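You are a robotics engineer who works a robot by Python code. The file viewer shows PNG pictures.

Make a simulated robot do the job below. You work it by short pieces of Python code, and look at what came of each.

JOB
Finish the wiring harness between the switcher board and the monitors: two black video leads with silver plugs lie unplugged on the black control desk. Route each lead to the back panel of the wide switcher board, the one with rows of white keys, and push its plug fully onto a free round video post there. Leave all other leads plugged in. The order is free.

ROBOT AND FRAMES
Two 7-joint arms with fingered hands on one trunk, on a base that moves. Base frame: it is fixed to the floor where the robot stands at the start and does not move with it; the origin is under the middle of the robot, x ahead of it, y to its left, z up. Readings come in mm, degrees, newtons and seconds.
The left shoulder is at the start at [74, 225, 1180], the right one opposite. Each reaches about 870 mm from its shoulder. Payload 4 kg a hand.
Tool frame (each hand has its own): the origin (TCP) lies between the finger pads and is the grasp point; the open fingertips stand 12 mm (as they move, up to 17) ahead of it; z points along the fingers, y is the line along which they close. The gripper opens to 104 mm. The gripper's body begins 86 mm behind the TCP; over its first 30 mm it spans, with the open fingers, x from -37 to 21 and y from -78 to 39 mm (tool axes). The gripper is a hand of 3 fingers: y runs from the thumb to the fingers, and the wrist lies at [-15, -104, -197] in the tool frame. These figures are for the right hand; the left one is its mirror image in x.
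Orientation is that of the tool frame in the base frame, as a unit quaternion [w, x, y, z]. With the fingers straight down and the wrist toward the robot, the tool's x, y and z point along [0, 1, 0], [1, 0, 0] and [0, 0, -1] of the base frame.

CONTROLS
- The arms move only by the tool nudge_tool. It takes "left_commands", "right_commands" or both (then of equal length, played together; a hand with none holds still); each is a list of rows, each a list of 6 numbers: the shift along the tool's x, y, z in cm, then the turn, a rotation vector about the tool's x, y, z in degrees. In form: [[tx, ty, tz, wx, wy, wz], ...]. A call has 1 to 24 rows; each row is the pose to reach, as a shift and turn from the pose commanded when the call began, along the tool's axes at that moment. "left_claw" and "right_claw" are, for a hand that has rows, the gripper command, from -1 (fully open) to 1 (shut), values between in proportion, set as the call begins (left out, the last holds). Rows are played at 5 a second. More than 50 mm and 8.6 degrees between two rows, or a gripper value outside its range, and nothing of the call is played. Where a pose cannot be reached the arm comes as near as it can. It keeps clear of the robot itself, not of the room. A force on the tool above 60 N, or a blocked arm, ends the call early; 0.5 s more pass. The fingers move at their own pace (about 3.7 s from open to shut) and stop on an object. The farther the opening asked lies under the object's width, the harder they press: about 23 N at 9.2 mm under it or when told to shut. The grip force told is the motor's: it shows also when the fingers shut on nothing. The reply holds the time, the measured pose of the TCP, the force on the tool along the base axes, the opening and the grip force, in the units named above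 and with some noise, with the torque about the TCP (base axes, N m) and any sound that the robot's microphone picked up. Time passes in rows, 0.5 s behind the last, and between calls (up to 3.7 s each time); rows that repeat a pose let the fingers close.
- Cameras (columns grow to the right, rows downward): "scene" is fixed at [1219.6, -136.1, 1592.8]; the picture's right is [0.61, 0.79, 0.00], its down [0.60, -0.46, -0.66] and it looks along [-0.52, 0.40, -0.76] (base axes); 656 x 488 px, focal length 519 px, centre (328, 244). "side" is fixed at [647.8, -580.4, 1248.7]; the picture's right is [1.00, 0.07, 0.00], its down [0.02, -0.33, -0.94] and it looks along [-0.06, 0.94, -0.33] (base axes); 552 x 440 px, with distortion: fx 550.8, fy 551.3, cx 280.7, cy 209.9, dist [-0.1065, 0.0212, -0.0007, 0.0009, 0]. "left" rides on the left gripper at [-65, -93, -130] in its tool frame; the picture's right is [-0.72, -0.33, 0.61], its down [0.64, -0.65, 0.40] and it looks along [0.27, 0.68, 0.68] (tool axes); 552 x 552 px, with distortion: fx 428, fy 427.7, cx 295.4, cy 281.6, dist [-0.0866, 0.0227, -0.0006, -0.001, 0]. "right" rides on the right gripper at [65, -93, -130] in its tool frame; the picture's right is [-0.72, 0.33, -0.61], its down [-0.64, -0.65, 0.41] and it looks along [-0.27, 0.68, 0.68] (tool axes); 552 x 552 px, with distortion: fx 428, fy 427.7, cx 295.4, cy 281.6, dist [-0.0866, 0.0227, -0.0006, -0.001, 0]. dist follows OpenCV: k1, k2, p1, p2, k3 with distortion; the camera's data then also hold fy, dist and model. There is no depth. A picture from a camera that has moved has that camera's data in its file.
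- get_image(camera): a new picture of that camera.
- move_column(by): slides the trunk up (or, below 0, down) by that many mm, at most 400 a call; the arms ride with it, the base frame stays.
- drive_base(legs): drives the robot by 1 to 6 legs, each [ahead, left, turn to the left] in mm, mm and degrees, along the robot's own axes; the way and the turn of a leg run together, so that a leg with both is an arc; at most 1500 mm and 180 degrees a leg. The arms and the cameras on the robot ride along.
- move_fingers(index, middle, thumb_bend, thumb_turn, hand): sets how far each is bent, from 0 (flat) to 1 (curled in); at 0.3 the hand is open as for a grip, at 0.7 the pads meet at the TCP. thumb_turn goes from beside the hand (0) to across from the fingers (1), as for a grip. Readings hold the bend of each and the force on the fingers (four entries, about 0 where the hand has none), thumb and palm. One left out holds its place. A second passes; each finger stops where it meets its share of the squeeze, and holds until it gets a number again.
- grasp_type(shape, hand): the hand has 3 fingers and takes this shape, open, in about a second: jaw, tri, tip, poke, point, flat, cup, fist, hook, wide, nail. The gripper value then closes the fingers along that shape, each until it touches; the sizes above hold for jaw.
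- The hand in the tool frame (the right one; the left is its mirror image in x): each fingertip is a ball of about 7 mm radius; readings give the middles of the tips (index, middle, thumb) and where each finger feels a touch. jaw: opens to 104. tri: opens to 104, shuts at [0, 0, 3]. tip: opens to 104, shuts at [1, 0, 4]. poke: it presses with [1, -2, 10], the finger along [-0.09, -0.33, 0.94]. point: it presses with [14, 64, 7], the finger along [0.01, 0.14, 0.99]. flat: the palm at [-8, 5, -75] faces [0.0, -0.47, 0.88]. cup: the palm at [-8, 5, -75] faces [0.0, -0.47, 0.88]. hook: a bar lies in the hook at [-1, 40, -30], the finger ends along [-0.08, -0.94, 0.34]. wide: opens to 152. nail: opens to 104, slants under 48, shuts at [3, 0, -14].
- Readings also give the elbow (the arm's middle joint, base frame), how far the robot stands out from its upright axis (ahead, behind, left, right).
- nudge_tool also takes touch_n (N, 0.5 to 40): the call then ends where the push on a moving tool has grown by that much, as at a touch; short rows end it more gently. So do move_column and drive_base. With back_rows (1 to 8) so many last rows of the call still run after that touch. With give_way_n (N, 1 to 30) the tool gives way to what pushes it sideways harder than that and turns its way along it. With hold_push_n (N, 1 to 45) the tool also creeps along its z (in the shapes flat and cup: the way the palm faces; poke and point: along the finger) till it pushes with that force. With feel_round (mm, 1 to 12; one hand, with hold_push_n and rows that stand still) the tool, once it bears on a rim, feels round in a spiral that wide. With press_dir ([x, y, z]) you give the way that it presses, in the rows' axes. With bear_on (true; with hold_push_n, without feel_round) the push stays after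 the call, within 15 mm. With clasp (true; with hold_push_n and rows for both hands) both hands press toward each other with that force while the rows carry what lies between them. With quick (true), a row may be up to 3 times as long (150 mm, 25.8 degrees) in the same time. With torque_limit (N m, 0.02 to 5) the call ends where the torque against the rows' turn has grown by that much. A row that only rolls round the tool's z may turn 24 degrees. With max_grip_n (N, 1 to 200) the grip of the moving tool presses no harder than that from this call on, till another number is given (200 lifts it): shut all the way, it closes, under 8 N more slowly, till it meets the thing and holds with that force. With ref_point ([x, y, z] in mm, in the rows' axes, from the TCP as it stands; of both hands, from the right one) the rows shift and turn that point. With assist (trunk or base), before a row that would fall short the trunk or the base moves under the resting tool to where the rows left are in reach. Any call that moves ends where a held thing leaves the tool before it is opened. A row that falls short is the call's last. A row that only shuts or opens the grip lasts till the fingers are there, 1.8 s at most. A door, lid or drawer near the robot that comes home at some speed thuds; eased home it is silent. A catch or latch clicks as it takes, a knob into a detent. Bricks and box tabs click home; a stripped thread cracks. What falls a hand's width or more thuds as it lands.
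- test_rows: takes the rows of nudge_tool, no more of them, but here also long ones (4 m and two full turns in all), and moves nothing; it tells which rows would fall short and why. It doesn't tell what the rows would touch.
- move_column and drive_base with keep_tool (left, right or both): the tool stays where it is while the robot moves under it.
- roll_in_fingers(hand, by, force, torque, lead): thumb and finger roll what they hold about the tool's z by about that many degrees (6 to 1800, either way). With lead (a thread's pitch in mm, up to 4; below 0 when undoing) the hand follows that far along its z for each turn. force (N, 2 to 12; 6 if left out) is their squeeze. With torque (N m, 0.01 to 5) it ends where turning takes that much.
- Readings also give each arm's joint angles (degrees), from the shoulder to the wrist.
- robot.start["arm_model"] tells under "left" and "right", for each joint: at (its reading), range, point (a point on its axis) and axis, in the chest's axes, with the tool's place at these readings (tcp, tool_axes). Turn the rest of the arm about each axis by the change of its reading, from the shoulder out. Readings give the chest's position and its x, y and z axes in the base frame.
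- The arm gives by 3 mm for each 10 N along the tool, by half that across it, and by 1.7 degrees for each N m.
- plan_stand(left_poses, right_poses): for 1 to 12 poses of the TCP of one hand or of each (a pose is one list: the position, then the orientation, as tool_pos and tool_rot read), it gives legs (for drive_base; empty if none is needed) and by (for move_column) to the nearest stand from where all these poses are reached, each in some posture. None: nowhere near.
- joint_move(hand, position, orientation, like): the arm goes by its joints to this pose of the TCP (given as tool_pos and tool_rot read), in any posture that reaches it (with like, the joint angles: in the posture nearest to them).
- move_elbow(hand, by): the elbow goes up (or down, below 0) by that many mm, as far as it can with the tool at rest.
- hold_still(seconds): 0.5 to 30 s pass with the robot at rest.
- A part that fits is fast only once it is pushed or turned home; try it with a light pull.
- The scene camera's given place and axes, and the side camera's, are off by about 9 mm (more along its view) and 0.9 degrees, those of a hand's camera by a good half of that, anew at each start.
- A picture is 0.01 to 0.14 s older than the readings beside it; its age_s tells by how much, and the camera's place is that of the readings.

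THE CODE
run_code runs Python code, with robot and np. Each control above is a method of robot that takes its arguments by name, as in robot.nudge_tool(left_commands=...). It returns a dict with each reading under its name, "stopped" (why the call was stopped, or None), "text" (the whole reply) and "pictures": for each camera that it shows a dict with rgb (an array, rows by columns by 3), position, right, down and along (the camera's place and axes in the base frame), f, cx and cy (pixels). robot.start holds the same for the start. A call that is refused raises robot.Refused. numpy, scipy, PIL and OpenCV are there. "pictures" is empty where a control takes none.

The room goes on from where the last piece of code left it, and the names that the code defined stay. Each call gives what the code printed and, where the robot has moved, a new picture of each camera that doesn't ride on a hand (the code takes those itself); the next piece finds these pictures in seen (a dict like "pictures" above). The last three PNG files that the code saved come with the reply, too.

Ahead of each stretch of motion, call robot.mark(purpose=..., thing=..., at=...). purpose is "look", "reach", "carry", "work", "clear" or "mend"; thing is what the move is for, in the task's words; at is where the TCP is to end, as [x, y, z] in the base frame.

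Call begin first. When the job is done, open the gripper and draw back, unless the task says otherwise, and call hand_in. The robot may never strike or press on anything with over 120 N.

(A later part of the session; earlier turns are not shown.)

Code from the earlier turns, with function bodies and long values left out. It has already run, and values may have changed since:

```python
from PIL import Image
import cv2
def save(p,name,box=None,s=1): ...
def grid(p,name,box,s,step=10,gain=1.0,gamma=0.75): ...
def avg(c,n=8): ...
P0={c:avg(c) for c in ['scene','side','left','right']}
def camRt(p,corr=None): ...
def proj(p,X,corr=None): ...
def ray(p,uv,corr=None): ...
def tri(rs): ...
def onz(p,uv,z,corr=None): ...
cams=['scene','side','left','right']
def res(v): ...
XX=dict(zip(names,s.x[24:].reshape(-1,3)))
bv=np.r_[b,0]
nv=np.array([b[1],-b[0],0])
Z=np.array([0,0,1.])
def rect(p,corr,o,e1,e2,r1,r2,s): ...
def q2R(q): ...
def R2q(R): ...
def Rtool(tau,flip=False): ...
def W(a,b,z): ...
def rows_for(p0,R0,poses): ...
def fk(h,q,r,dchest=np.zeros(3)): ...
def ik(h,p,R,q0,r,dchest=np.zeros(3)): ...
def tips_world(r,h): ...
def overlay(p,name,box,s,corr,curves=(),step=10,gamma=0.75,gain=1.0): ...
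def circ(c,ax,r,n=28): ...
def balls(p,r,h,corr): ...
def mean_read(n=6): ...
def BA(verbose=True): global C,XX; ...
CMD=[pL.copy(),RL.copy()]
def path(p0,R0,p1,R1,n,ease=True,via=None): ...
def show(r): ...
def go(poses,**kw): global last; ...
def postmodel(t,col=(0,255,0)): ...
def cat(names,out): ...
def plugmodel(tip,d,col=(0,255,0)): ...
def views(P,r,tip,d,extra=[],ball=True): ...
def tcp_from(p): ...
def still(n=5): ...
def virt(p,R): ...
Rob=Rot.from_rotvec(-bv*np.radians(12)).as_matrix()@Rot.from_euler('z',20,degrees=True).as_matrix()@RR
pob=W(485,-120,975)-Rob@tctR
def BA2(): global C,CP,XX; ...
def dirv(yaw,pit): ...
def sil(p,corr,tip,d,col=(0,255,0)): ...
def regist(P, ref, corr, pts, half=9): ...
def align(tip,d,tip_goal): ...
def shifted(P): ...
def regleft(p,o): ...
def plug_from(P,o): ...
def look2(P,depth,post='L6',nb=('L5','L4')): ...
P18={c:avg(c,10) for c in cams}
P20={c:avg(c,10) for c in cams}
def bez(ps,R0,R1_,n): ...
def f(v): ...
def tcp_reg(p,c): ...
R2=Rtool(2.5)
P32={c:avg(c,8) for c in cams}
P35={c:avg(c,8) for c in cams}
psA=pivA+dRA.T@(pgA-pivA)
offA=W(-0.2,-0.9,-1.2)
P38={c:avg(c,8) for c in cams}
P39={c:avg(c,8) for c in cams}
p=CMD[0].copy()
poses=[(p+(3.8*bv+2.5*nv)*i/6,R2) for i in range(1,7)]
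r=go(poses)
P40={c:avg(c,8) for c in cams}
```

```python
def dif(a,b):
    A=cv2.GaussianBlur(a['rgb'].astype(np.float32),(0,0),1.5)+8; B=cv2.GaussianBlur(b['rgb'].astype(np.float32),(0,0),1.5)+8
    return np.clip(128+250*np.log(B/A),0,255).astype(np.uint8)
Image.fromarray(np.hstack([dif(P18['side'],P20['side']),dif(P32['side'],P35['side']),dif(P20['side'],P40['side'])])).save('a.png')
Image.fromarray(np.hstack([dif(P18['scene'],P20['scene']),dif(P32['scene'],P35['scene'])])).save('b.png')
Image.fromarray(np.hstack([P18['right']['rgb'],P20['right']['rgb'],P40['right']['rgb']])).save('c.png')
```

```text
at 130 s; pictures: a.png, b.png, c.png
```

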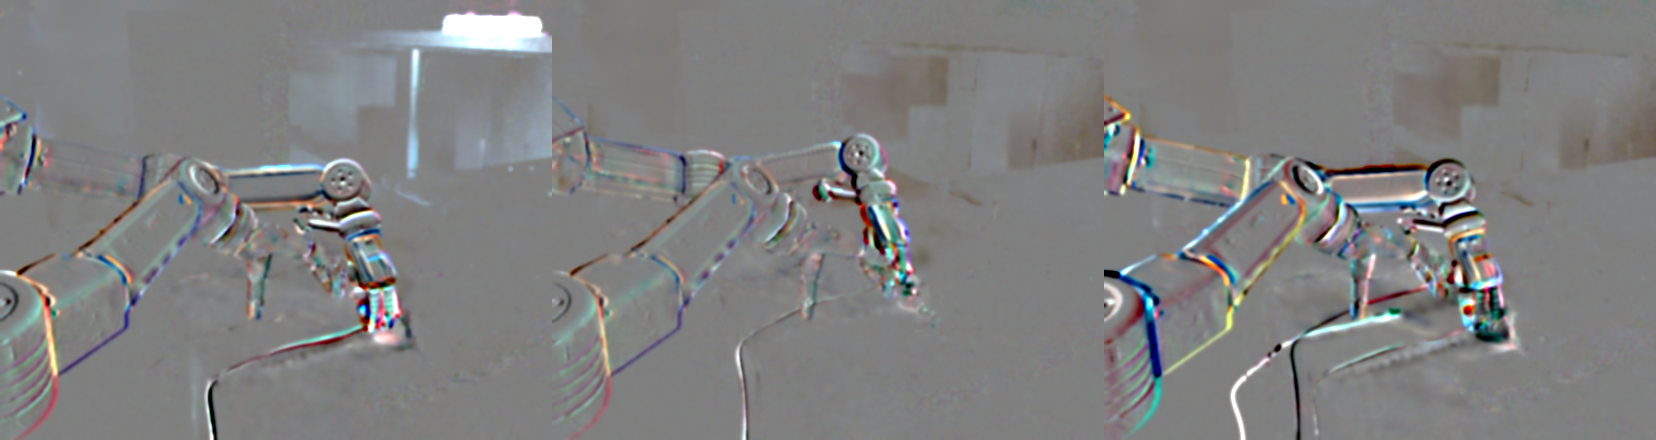

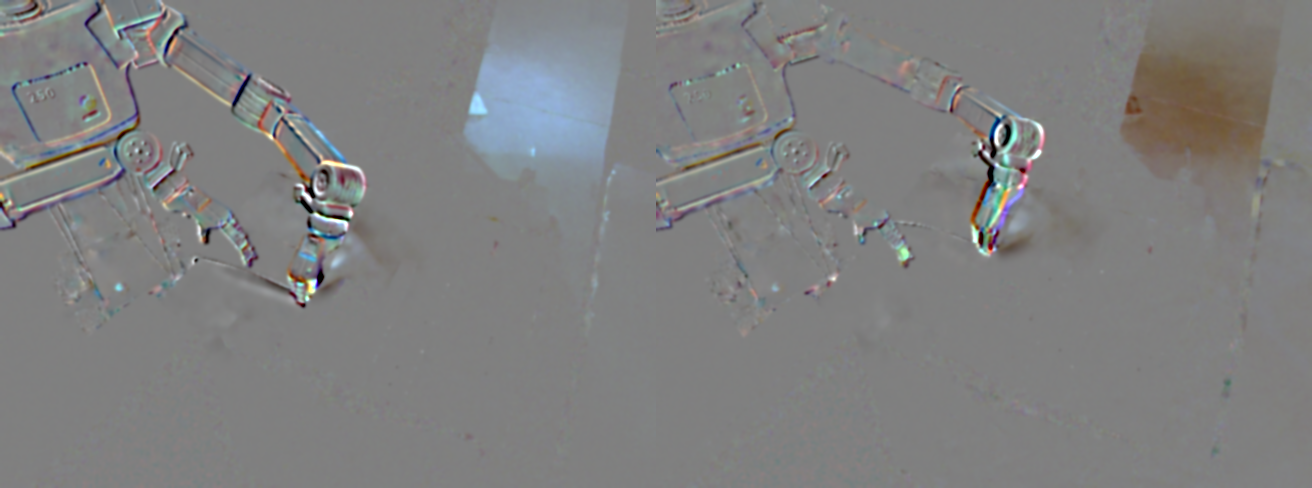

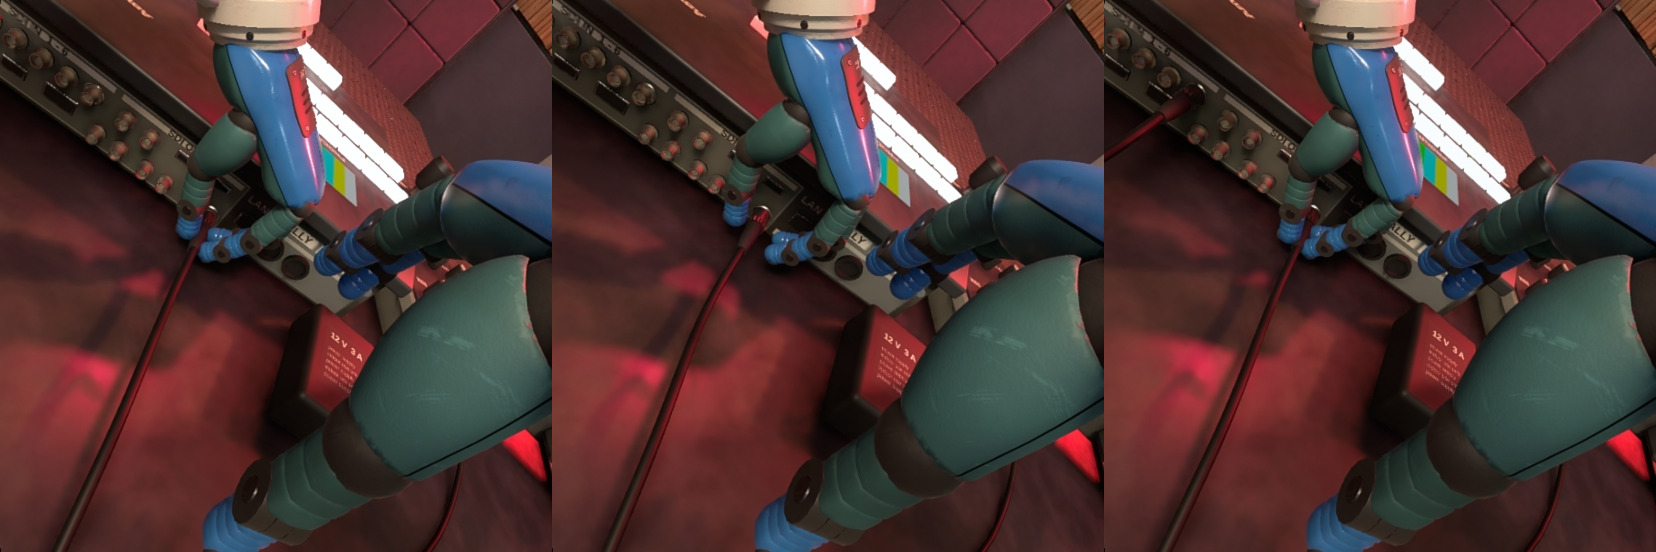

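```python
robot.mark(purpose='work',thing='first plug, light pull to check that it holds',at=W(740,-167,776).tolist())
p=W(738.5,-167.2,774.3)
r=go(path(CMD[0],R2,p,R2,7)+[(p,R2)]*2,left_claw=1.0,max_grip_n=10)
r41=r; P41={c:avg(c,8) for c in cams}
Q=look2(P41,8.5)
```

```text
t 131.9 stopped None | abz [ 740.28 -165.24  777.1 ] cmd [ 738.5 -167.2  774.3] rot err [-0.01  9.17  0.15]
  F [ 5.06 -1.78  1.6 ] T [ 0.01 -0.03 -0.02] open 0.6 grip 10.1 ff [8.1, 4.9, 0.1, 0.0, 11.4, 0.0] tips [[-5.3, 7.8, 5.3], [11.7, 8.9, 4.6], [-3.2, -11.0, 3.7]]
   {'left_mean force': [4.38, 0.41, 1.18], 'left_touch': [[-5.0, 3.1, 4.8], [10.7, 3.4, 5.2], [-3.8, -5.8, 4.4]], 'right_mean force': [0.11, 0.0, 0.23], "left joints allow a turn about the tool's z of": [20.0, -90.0]}
right shift (array([0.15, 0.03]), array([0.11, 0.11]), 7)
[[278.2  453.6 ]
 [298.46 515.01]
 [331.9  353.31]] [[208.84 214.71]
 [192.59 248.18]]
at 132 s; pictures: scene, side, a.png, b.png
```

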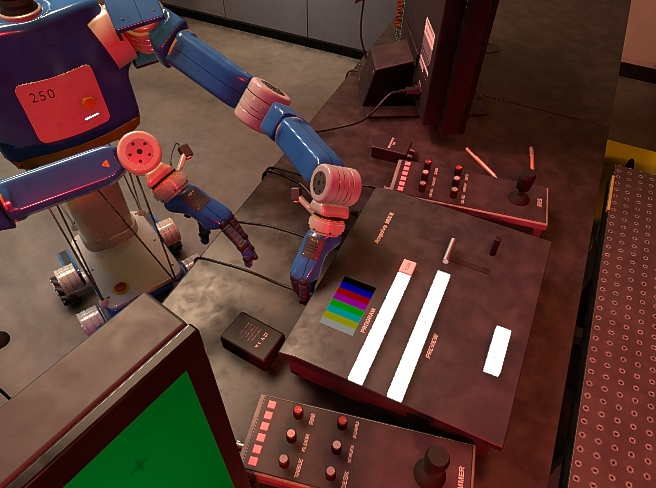

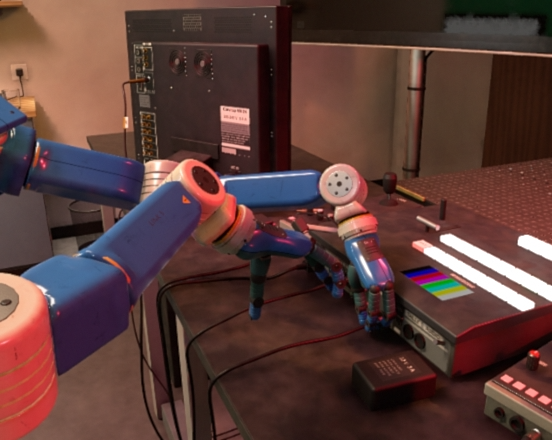

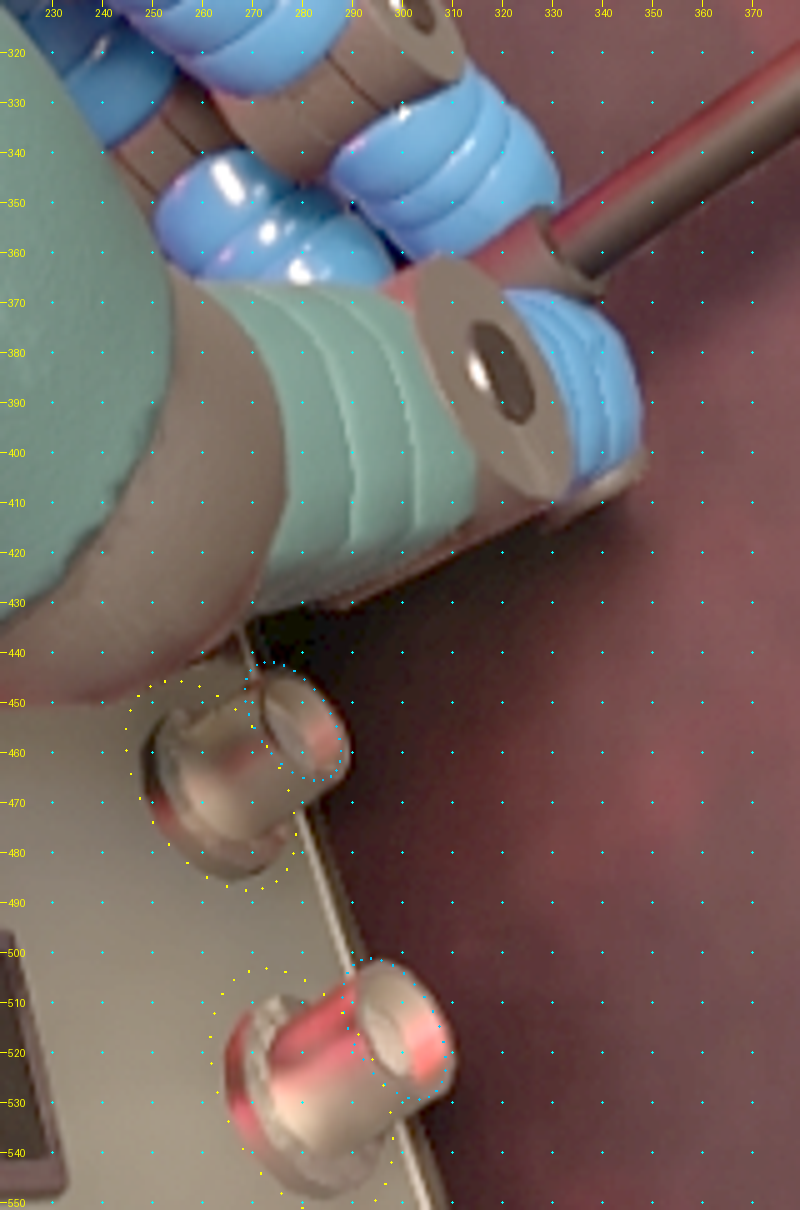

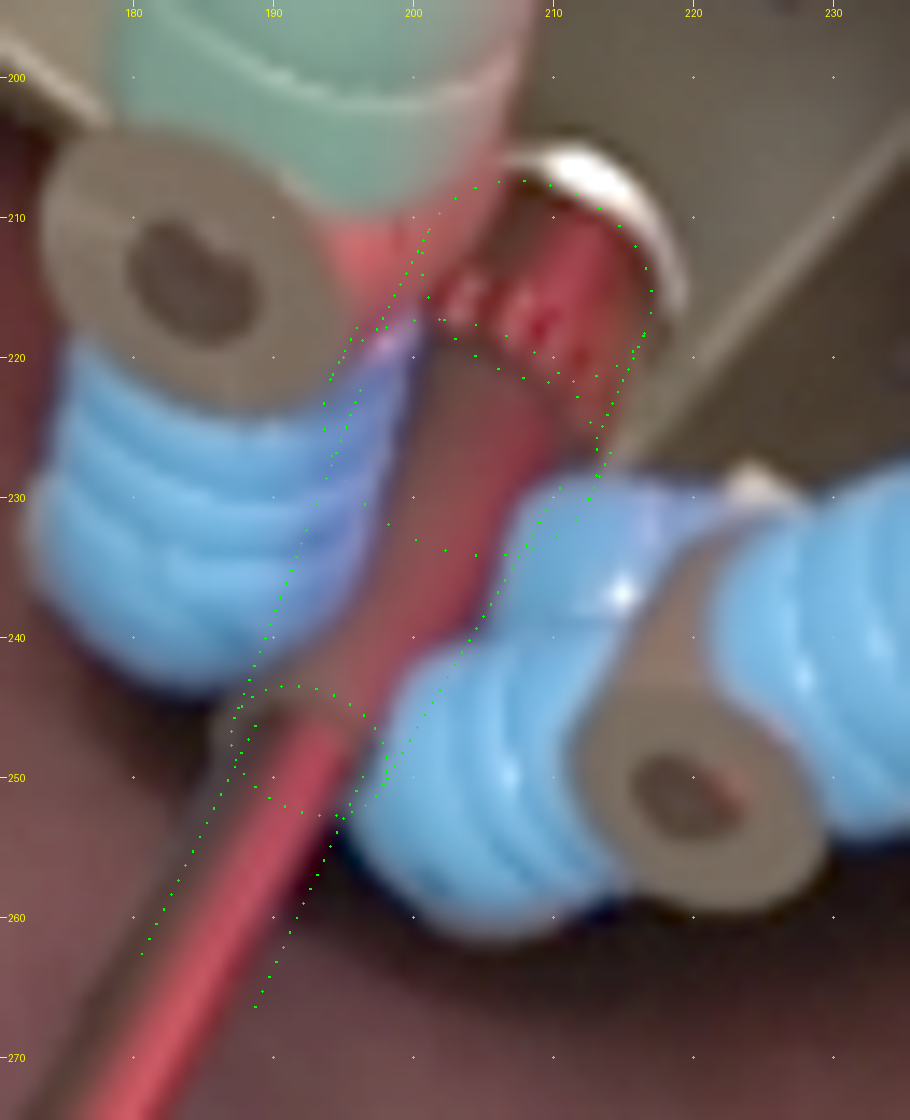

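```python
robot.mark(purpose='clear',thing='first black video lead',at=W(665,10,950).tolist())
p=W(741,-168,775.4)
poses=[((CMD[0]+p)/2,R2),(p,R2),(p,R2),(p+Z,R2)]+bez([p+Z,W(735,-168,850),W(725,-70,910),W(665,10,950)],R2,Rtool(8),16)
r=go(poses,left_claw=-1.0)
r42=r; P42={c:avg(c,10) for c in cams}
RP=[(224,233),(297,266),(163,184),(186,203),(114,152),(174,136),(35,58)]
Q=shifted(P42)
overlay(Q,'c1.png',(35,70,110,140),9,CP['right13'],sil(Q,CP['right13'],XX['U6']+8.5*nv,nv),10,0.6,1.3)
overlay(Q,'c2.png',(170,195,235,265),9,CP['right13'],sil(Q,CP['right13'],XX['L6']+8.5*nv,nv),10,0.6,1.3)
cat(['c1.png','c2.png'],'a.png')
grid(P42['left'],'b.png',(230,260,450,480),5,40,1.3,0.65)
```

```text
t 136.4 stopped None | abz [663.86  12.58 949.2 ] cmd [665.  10. 950.] rot err [-0.04  4.33  0.21]
  F [-0.41 -0.35 -0.1 ] T [ 0.01  0.05 -0.03] open 100.4 grip 0.0 ff [0.0, 0.1, 0.0, 0.1, 0.1, 0.0] tips [[-6.4, 55.9, 3.5], [10.9, 60.0, 3.9], [-0.3, -60.5, 0.7]]
   {"left joints allow a turn about the tool's z of": [130.0, -200.0]}
right shift (array([ 0.21, -0.15]), array([0.11, 0.11]), 5)
at 136 s; pictures: scene, side, a.png, b.png
```

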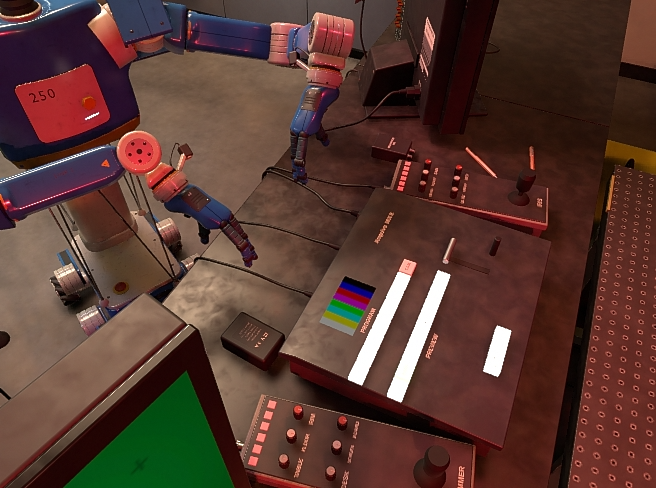

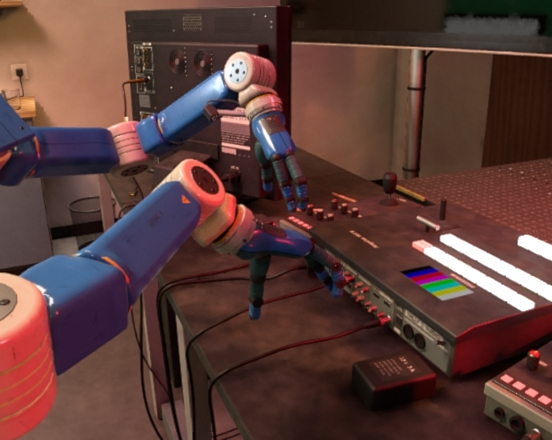

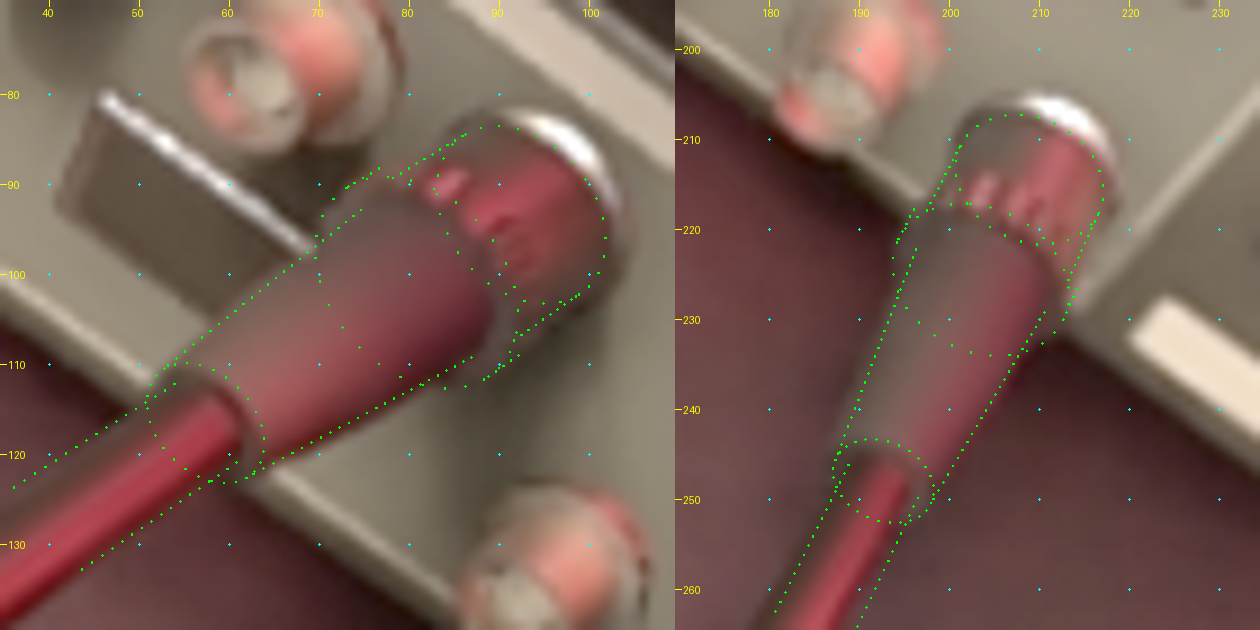

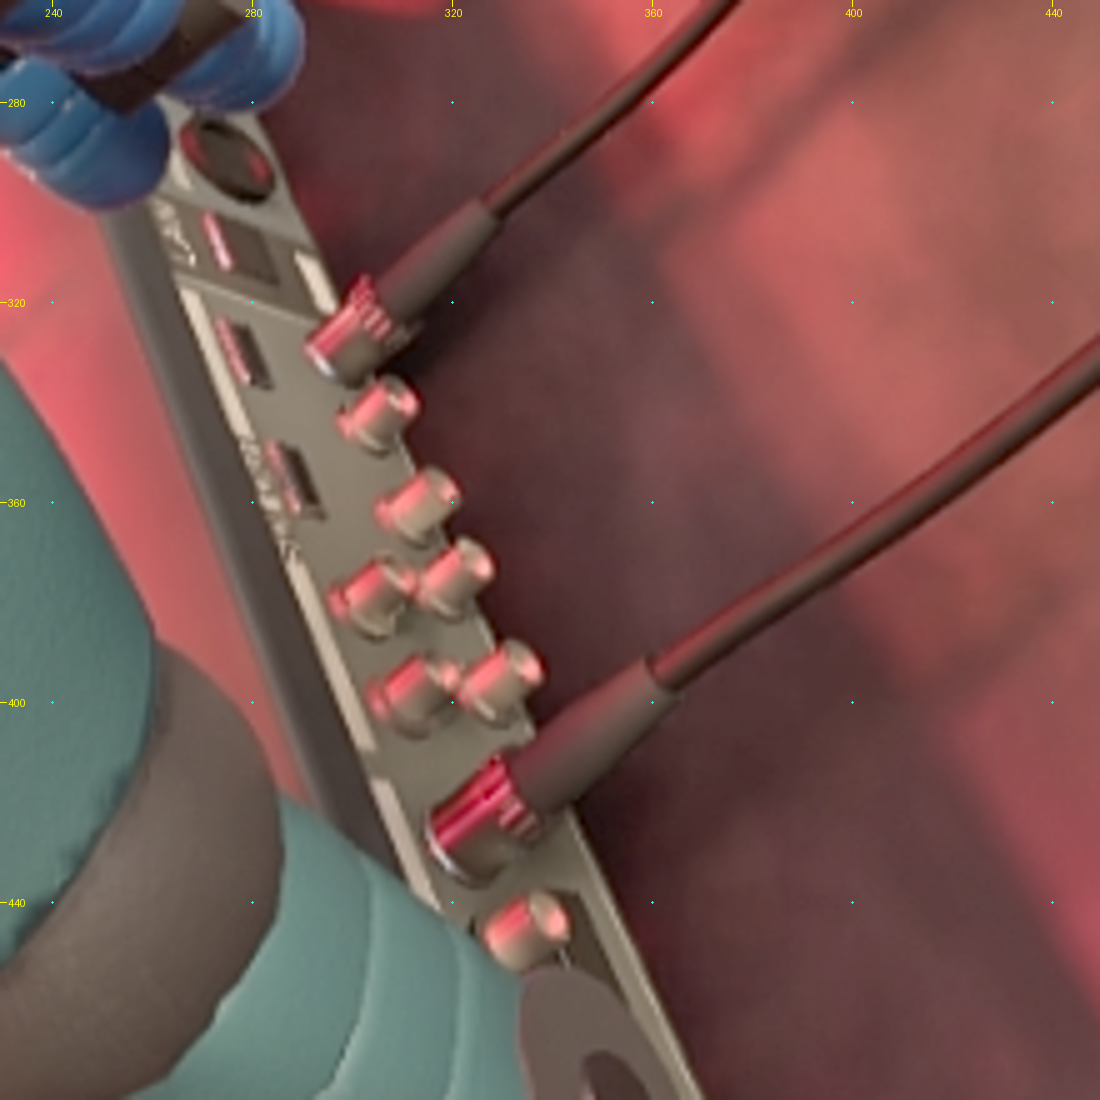

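```python
pe=pob+W(-120,-20,100)
robot.mark(purpose='clear',thing='right hand, away from the leads',at=pe.tolist())
r=robot.nudge_tool(right_commands=rows_for(pob,Rob,path(pob,Rob,pe,Rob,9))); print(r['stopped'],r['right_tool_pos'],r.get('heard'))
P43={c:avg(c,8) for c in cams}
for n,uv in dict(switcher=(432,345),brick=(253,337),ctlL=(403,178),ctlR=(264,425),monitor=(428,45),tbar=(450,250)).items(): print(n,regist(P43['scene'],P0['scene'],None,[uv],14)[0])
grid(P43['side'],'a.png',(200,150,480,400),4,40,1.3,0.65)
grid(P43['left'],'b.png',(0,0,552,552),2,80,1.3,0.65)
Image.fromarray(dif(P35['scene'],P43['scene'])).save('c.png')
```

```text
None [516.3, 27.2, 969.9] None
switcher [0.04 0.07]
brick [0.01 0.  ]
ctlL [0.01 0.01]
ctlR [0. 0.]
monitor [ 0.   -0.01]
tbar [0.03 0.02]
at 139 s; pictures: scene, side, a.png, b.png, c.png
```

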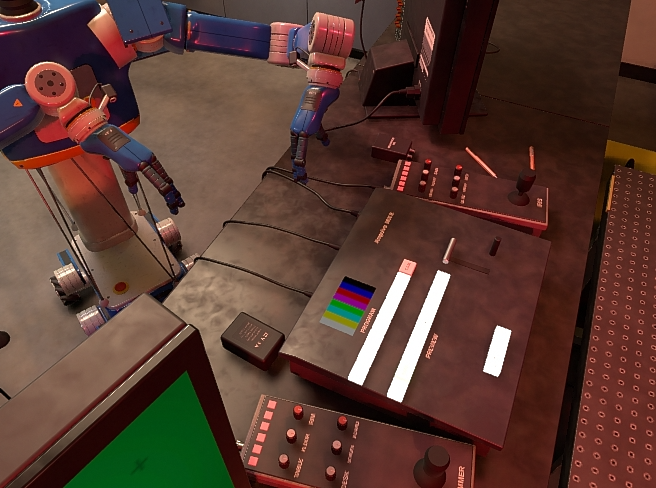

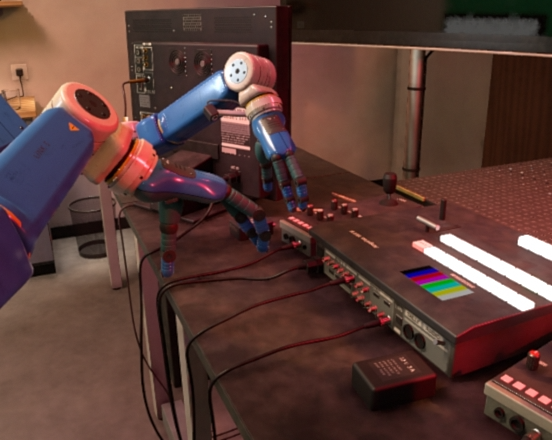

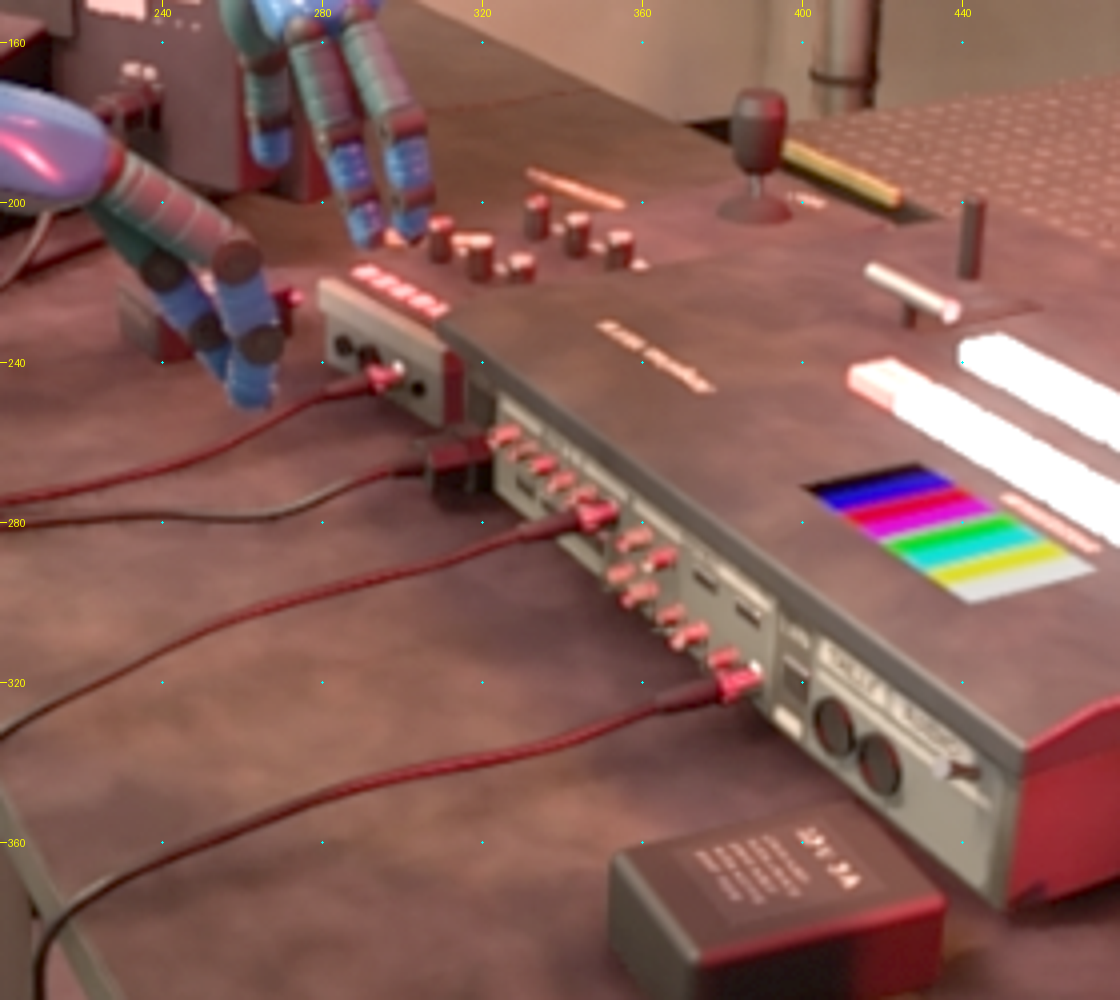

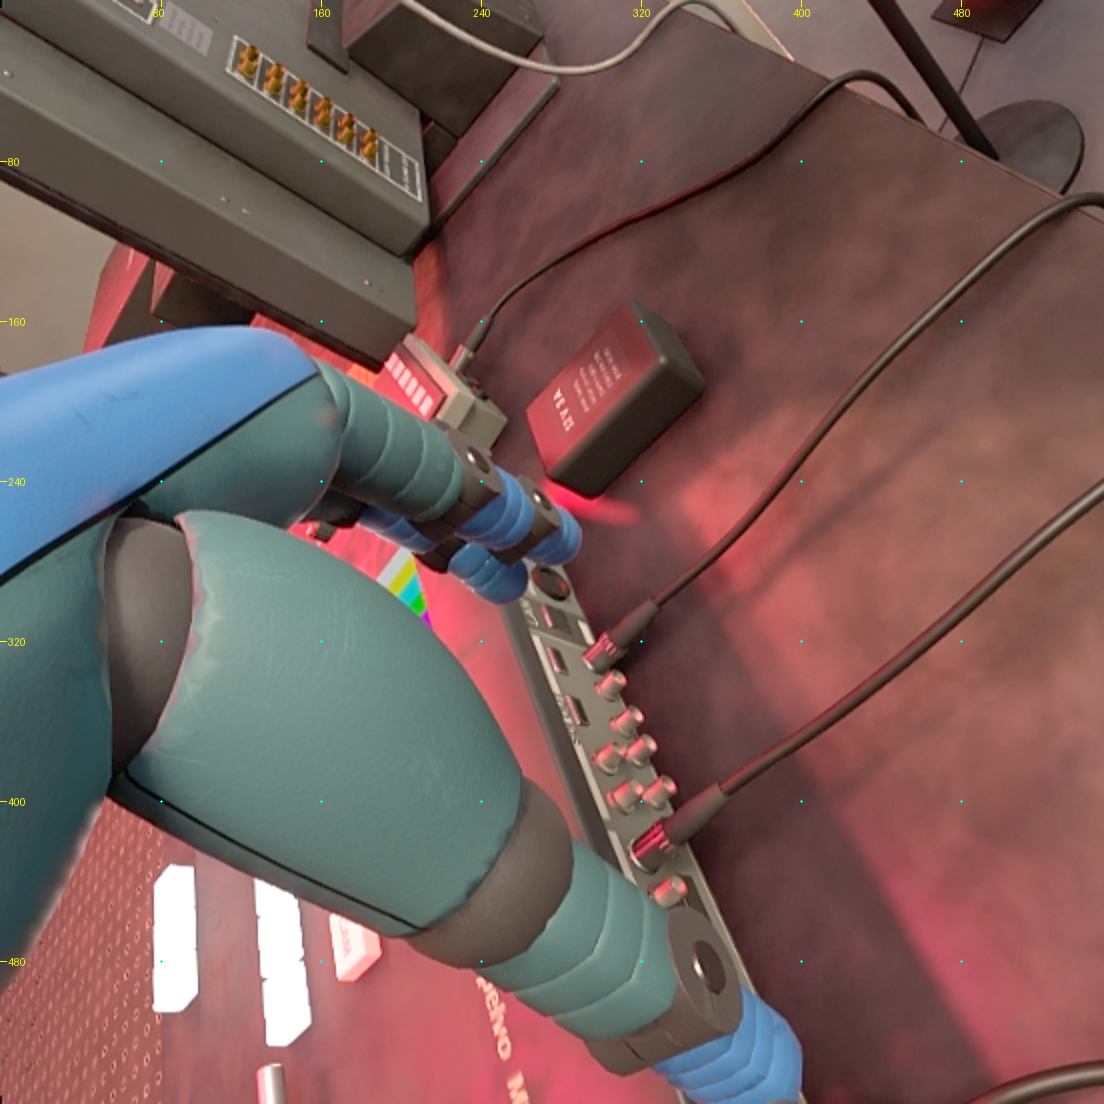

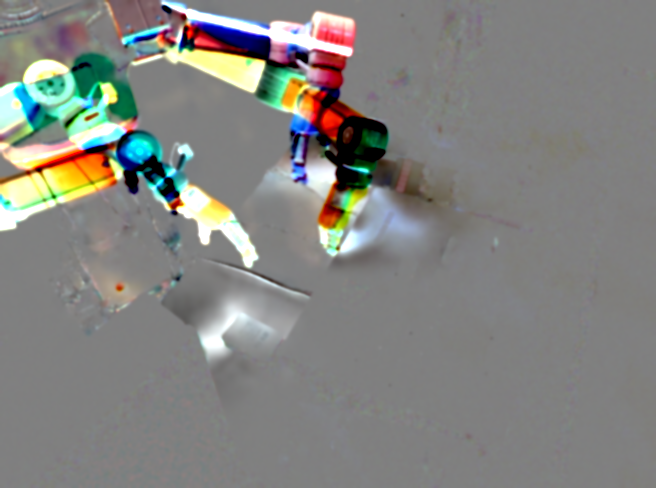

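Request:
hand_in()

```text
Handed in.
```

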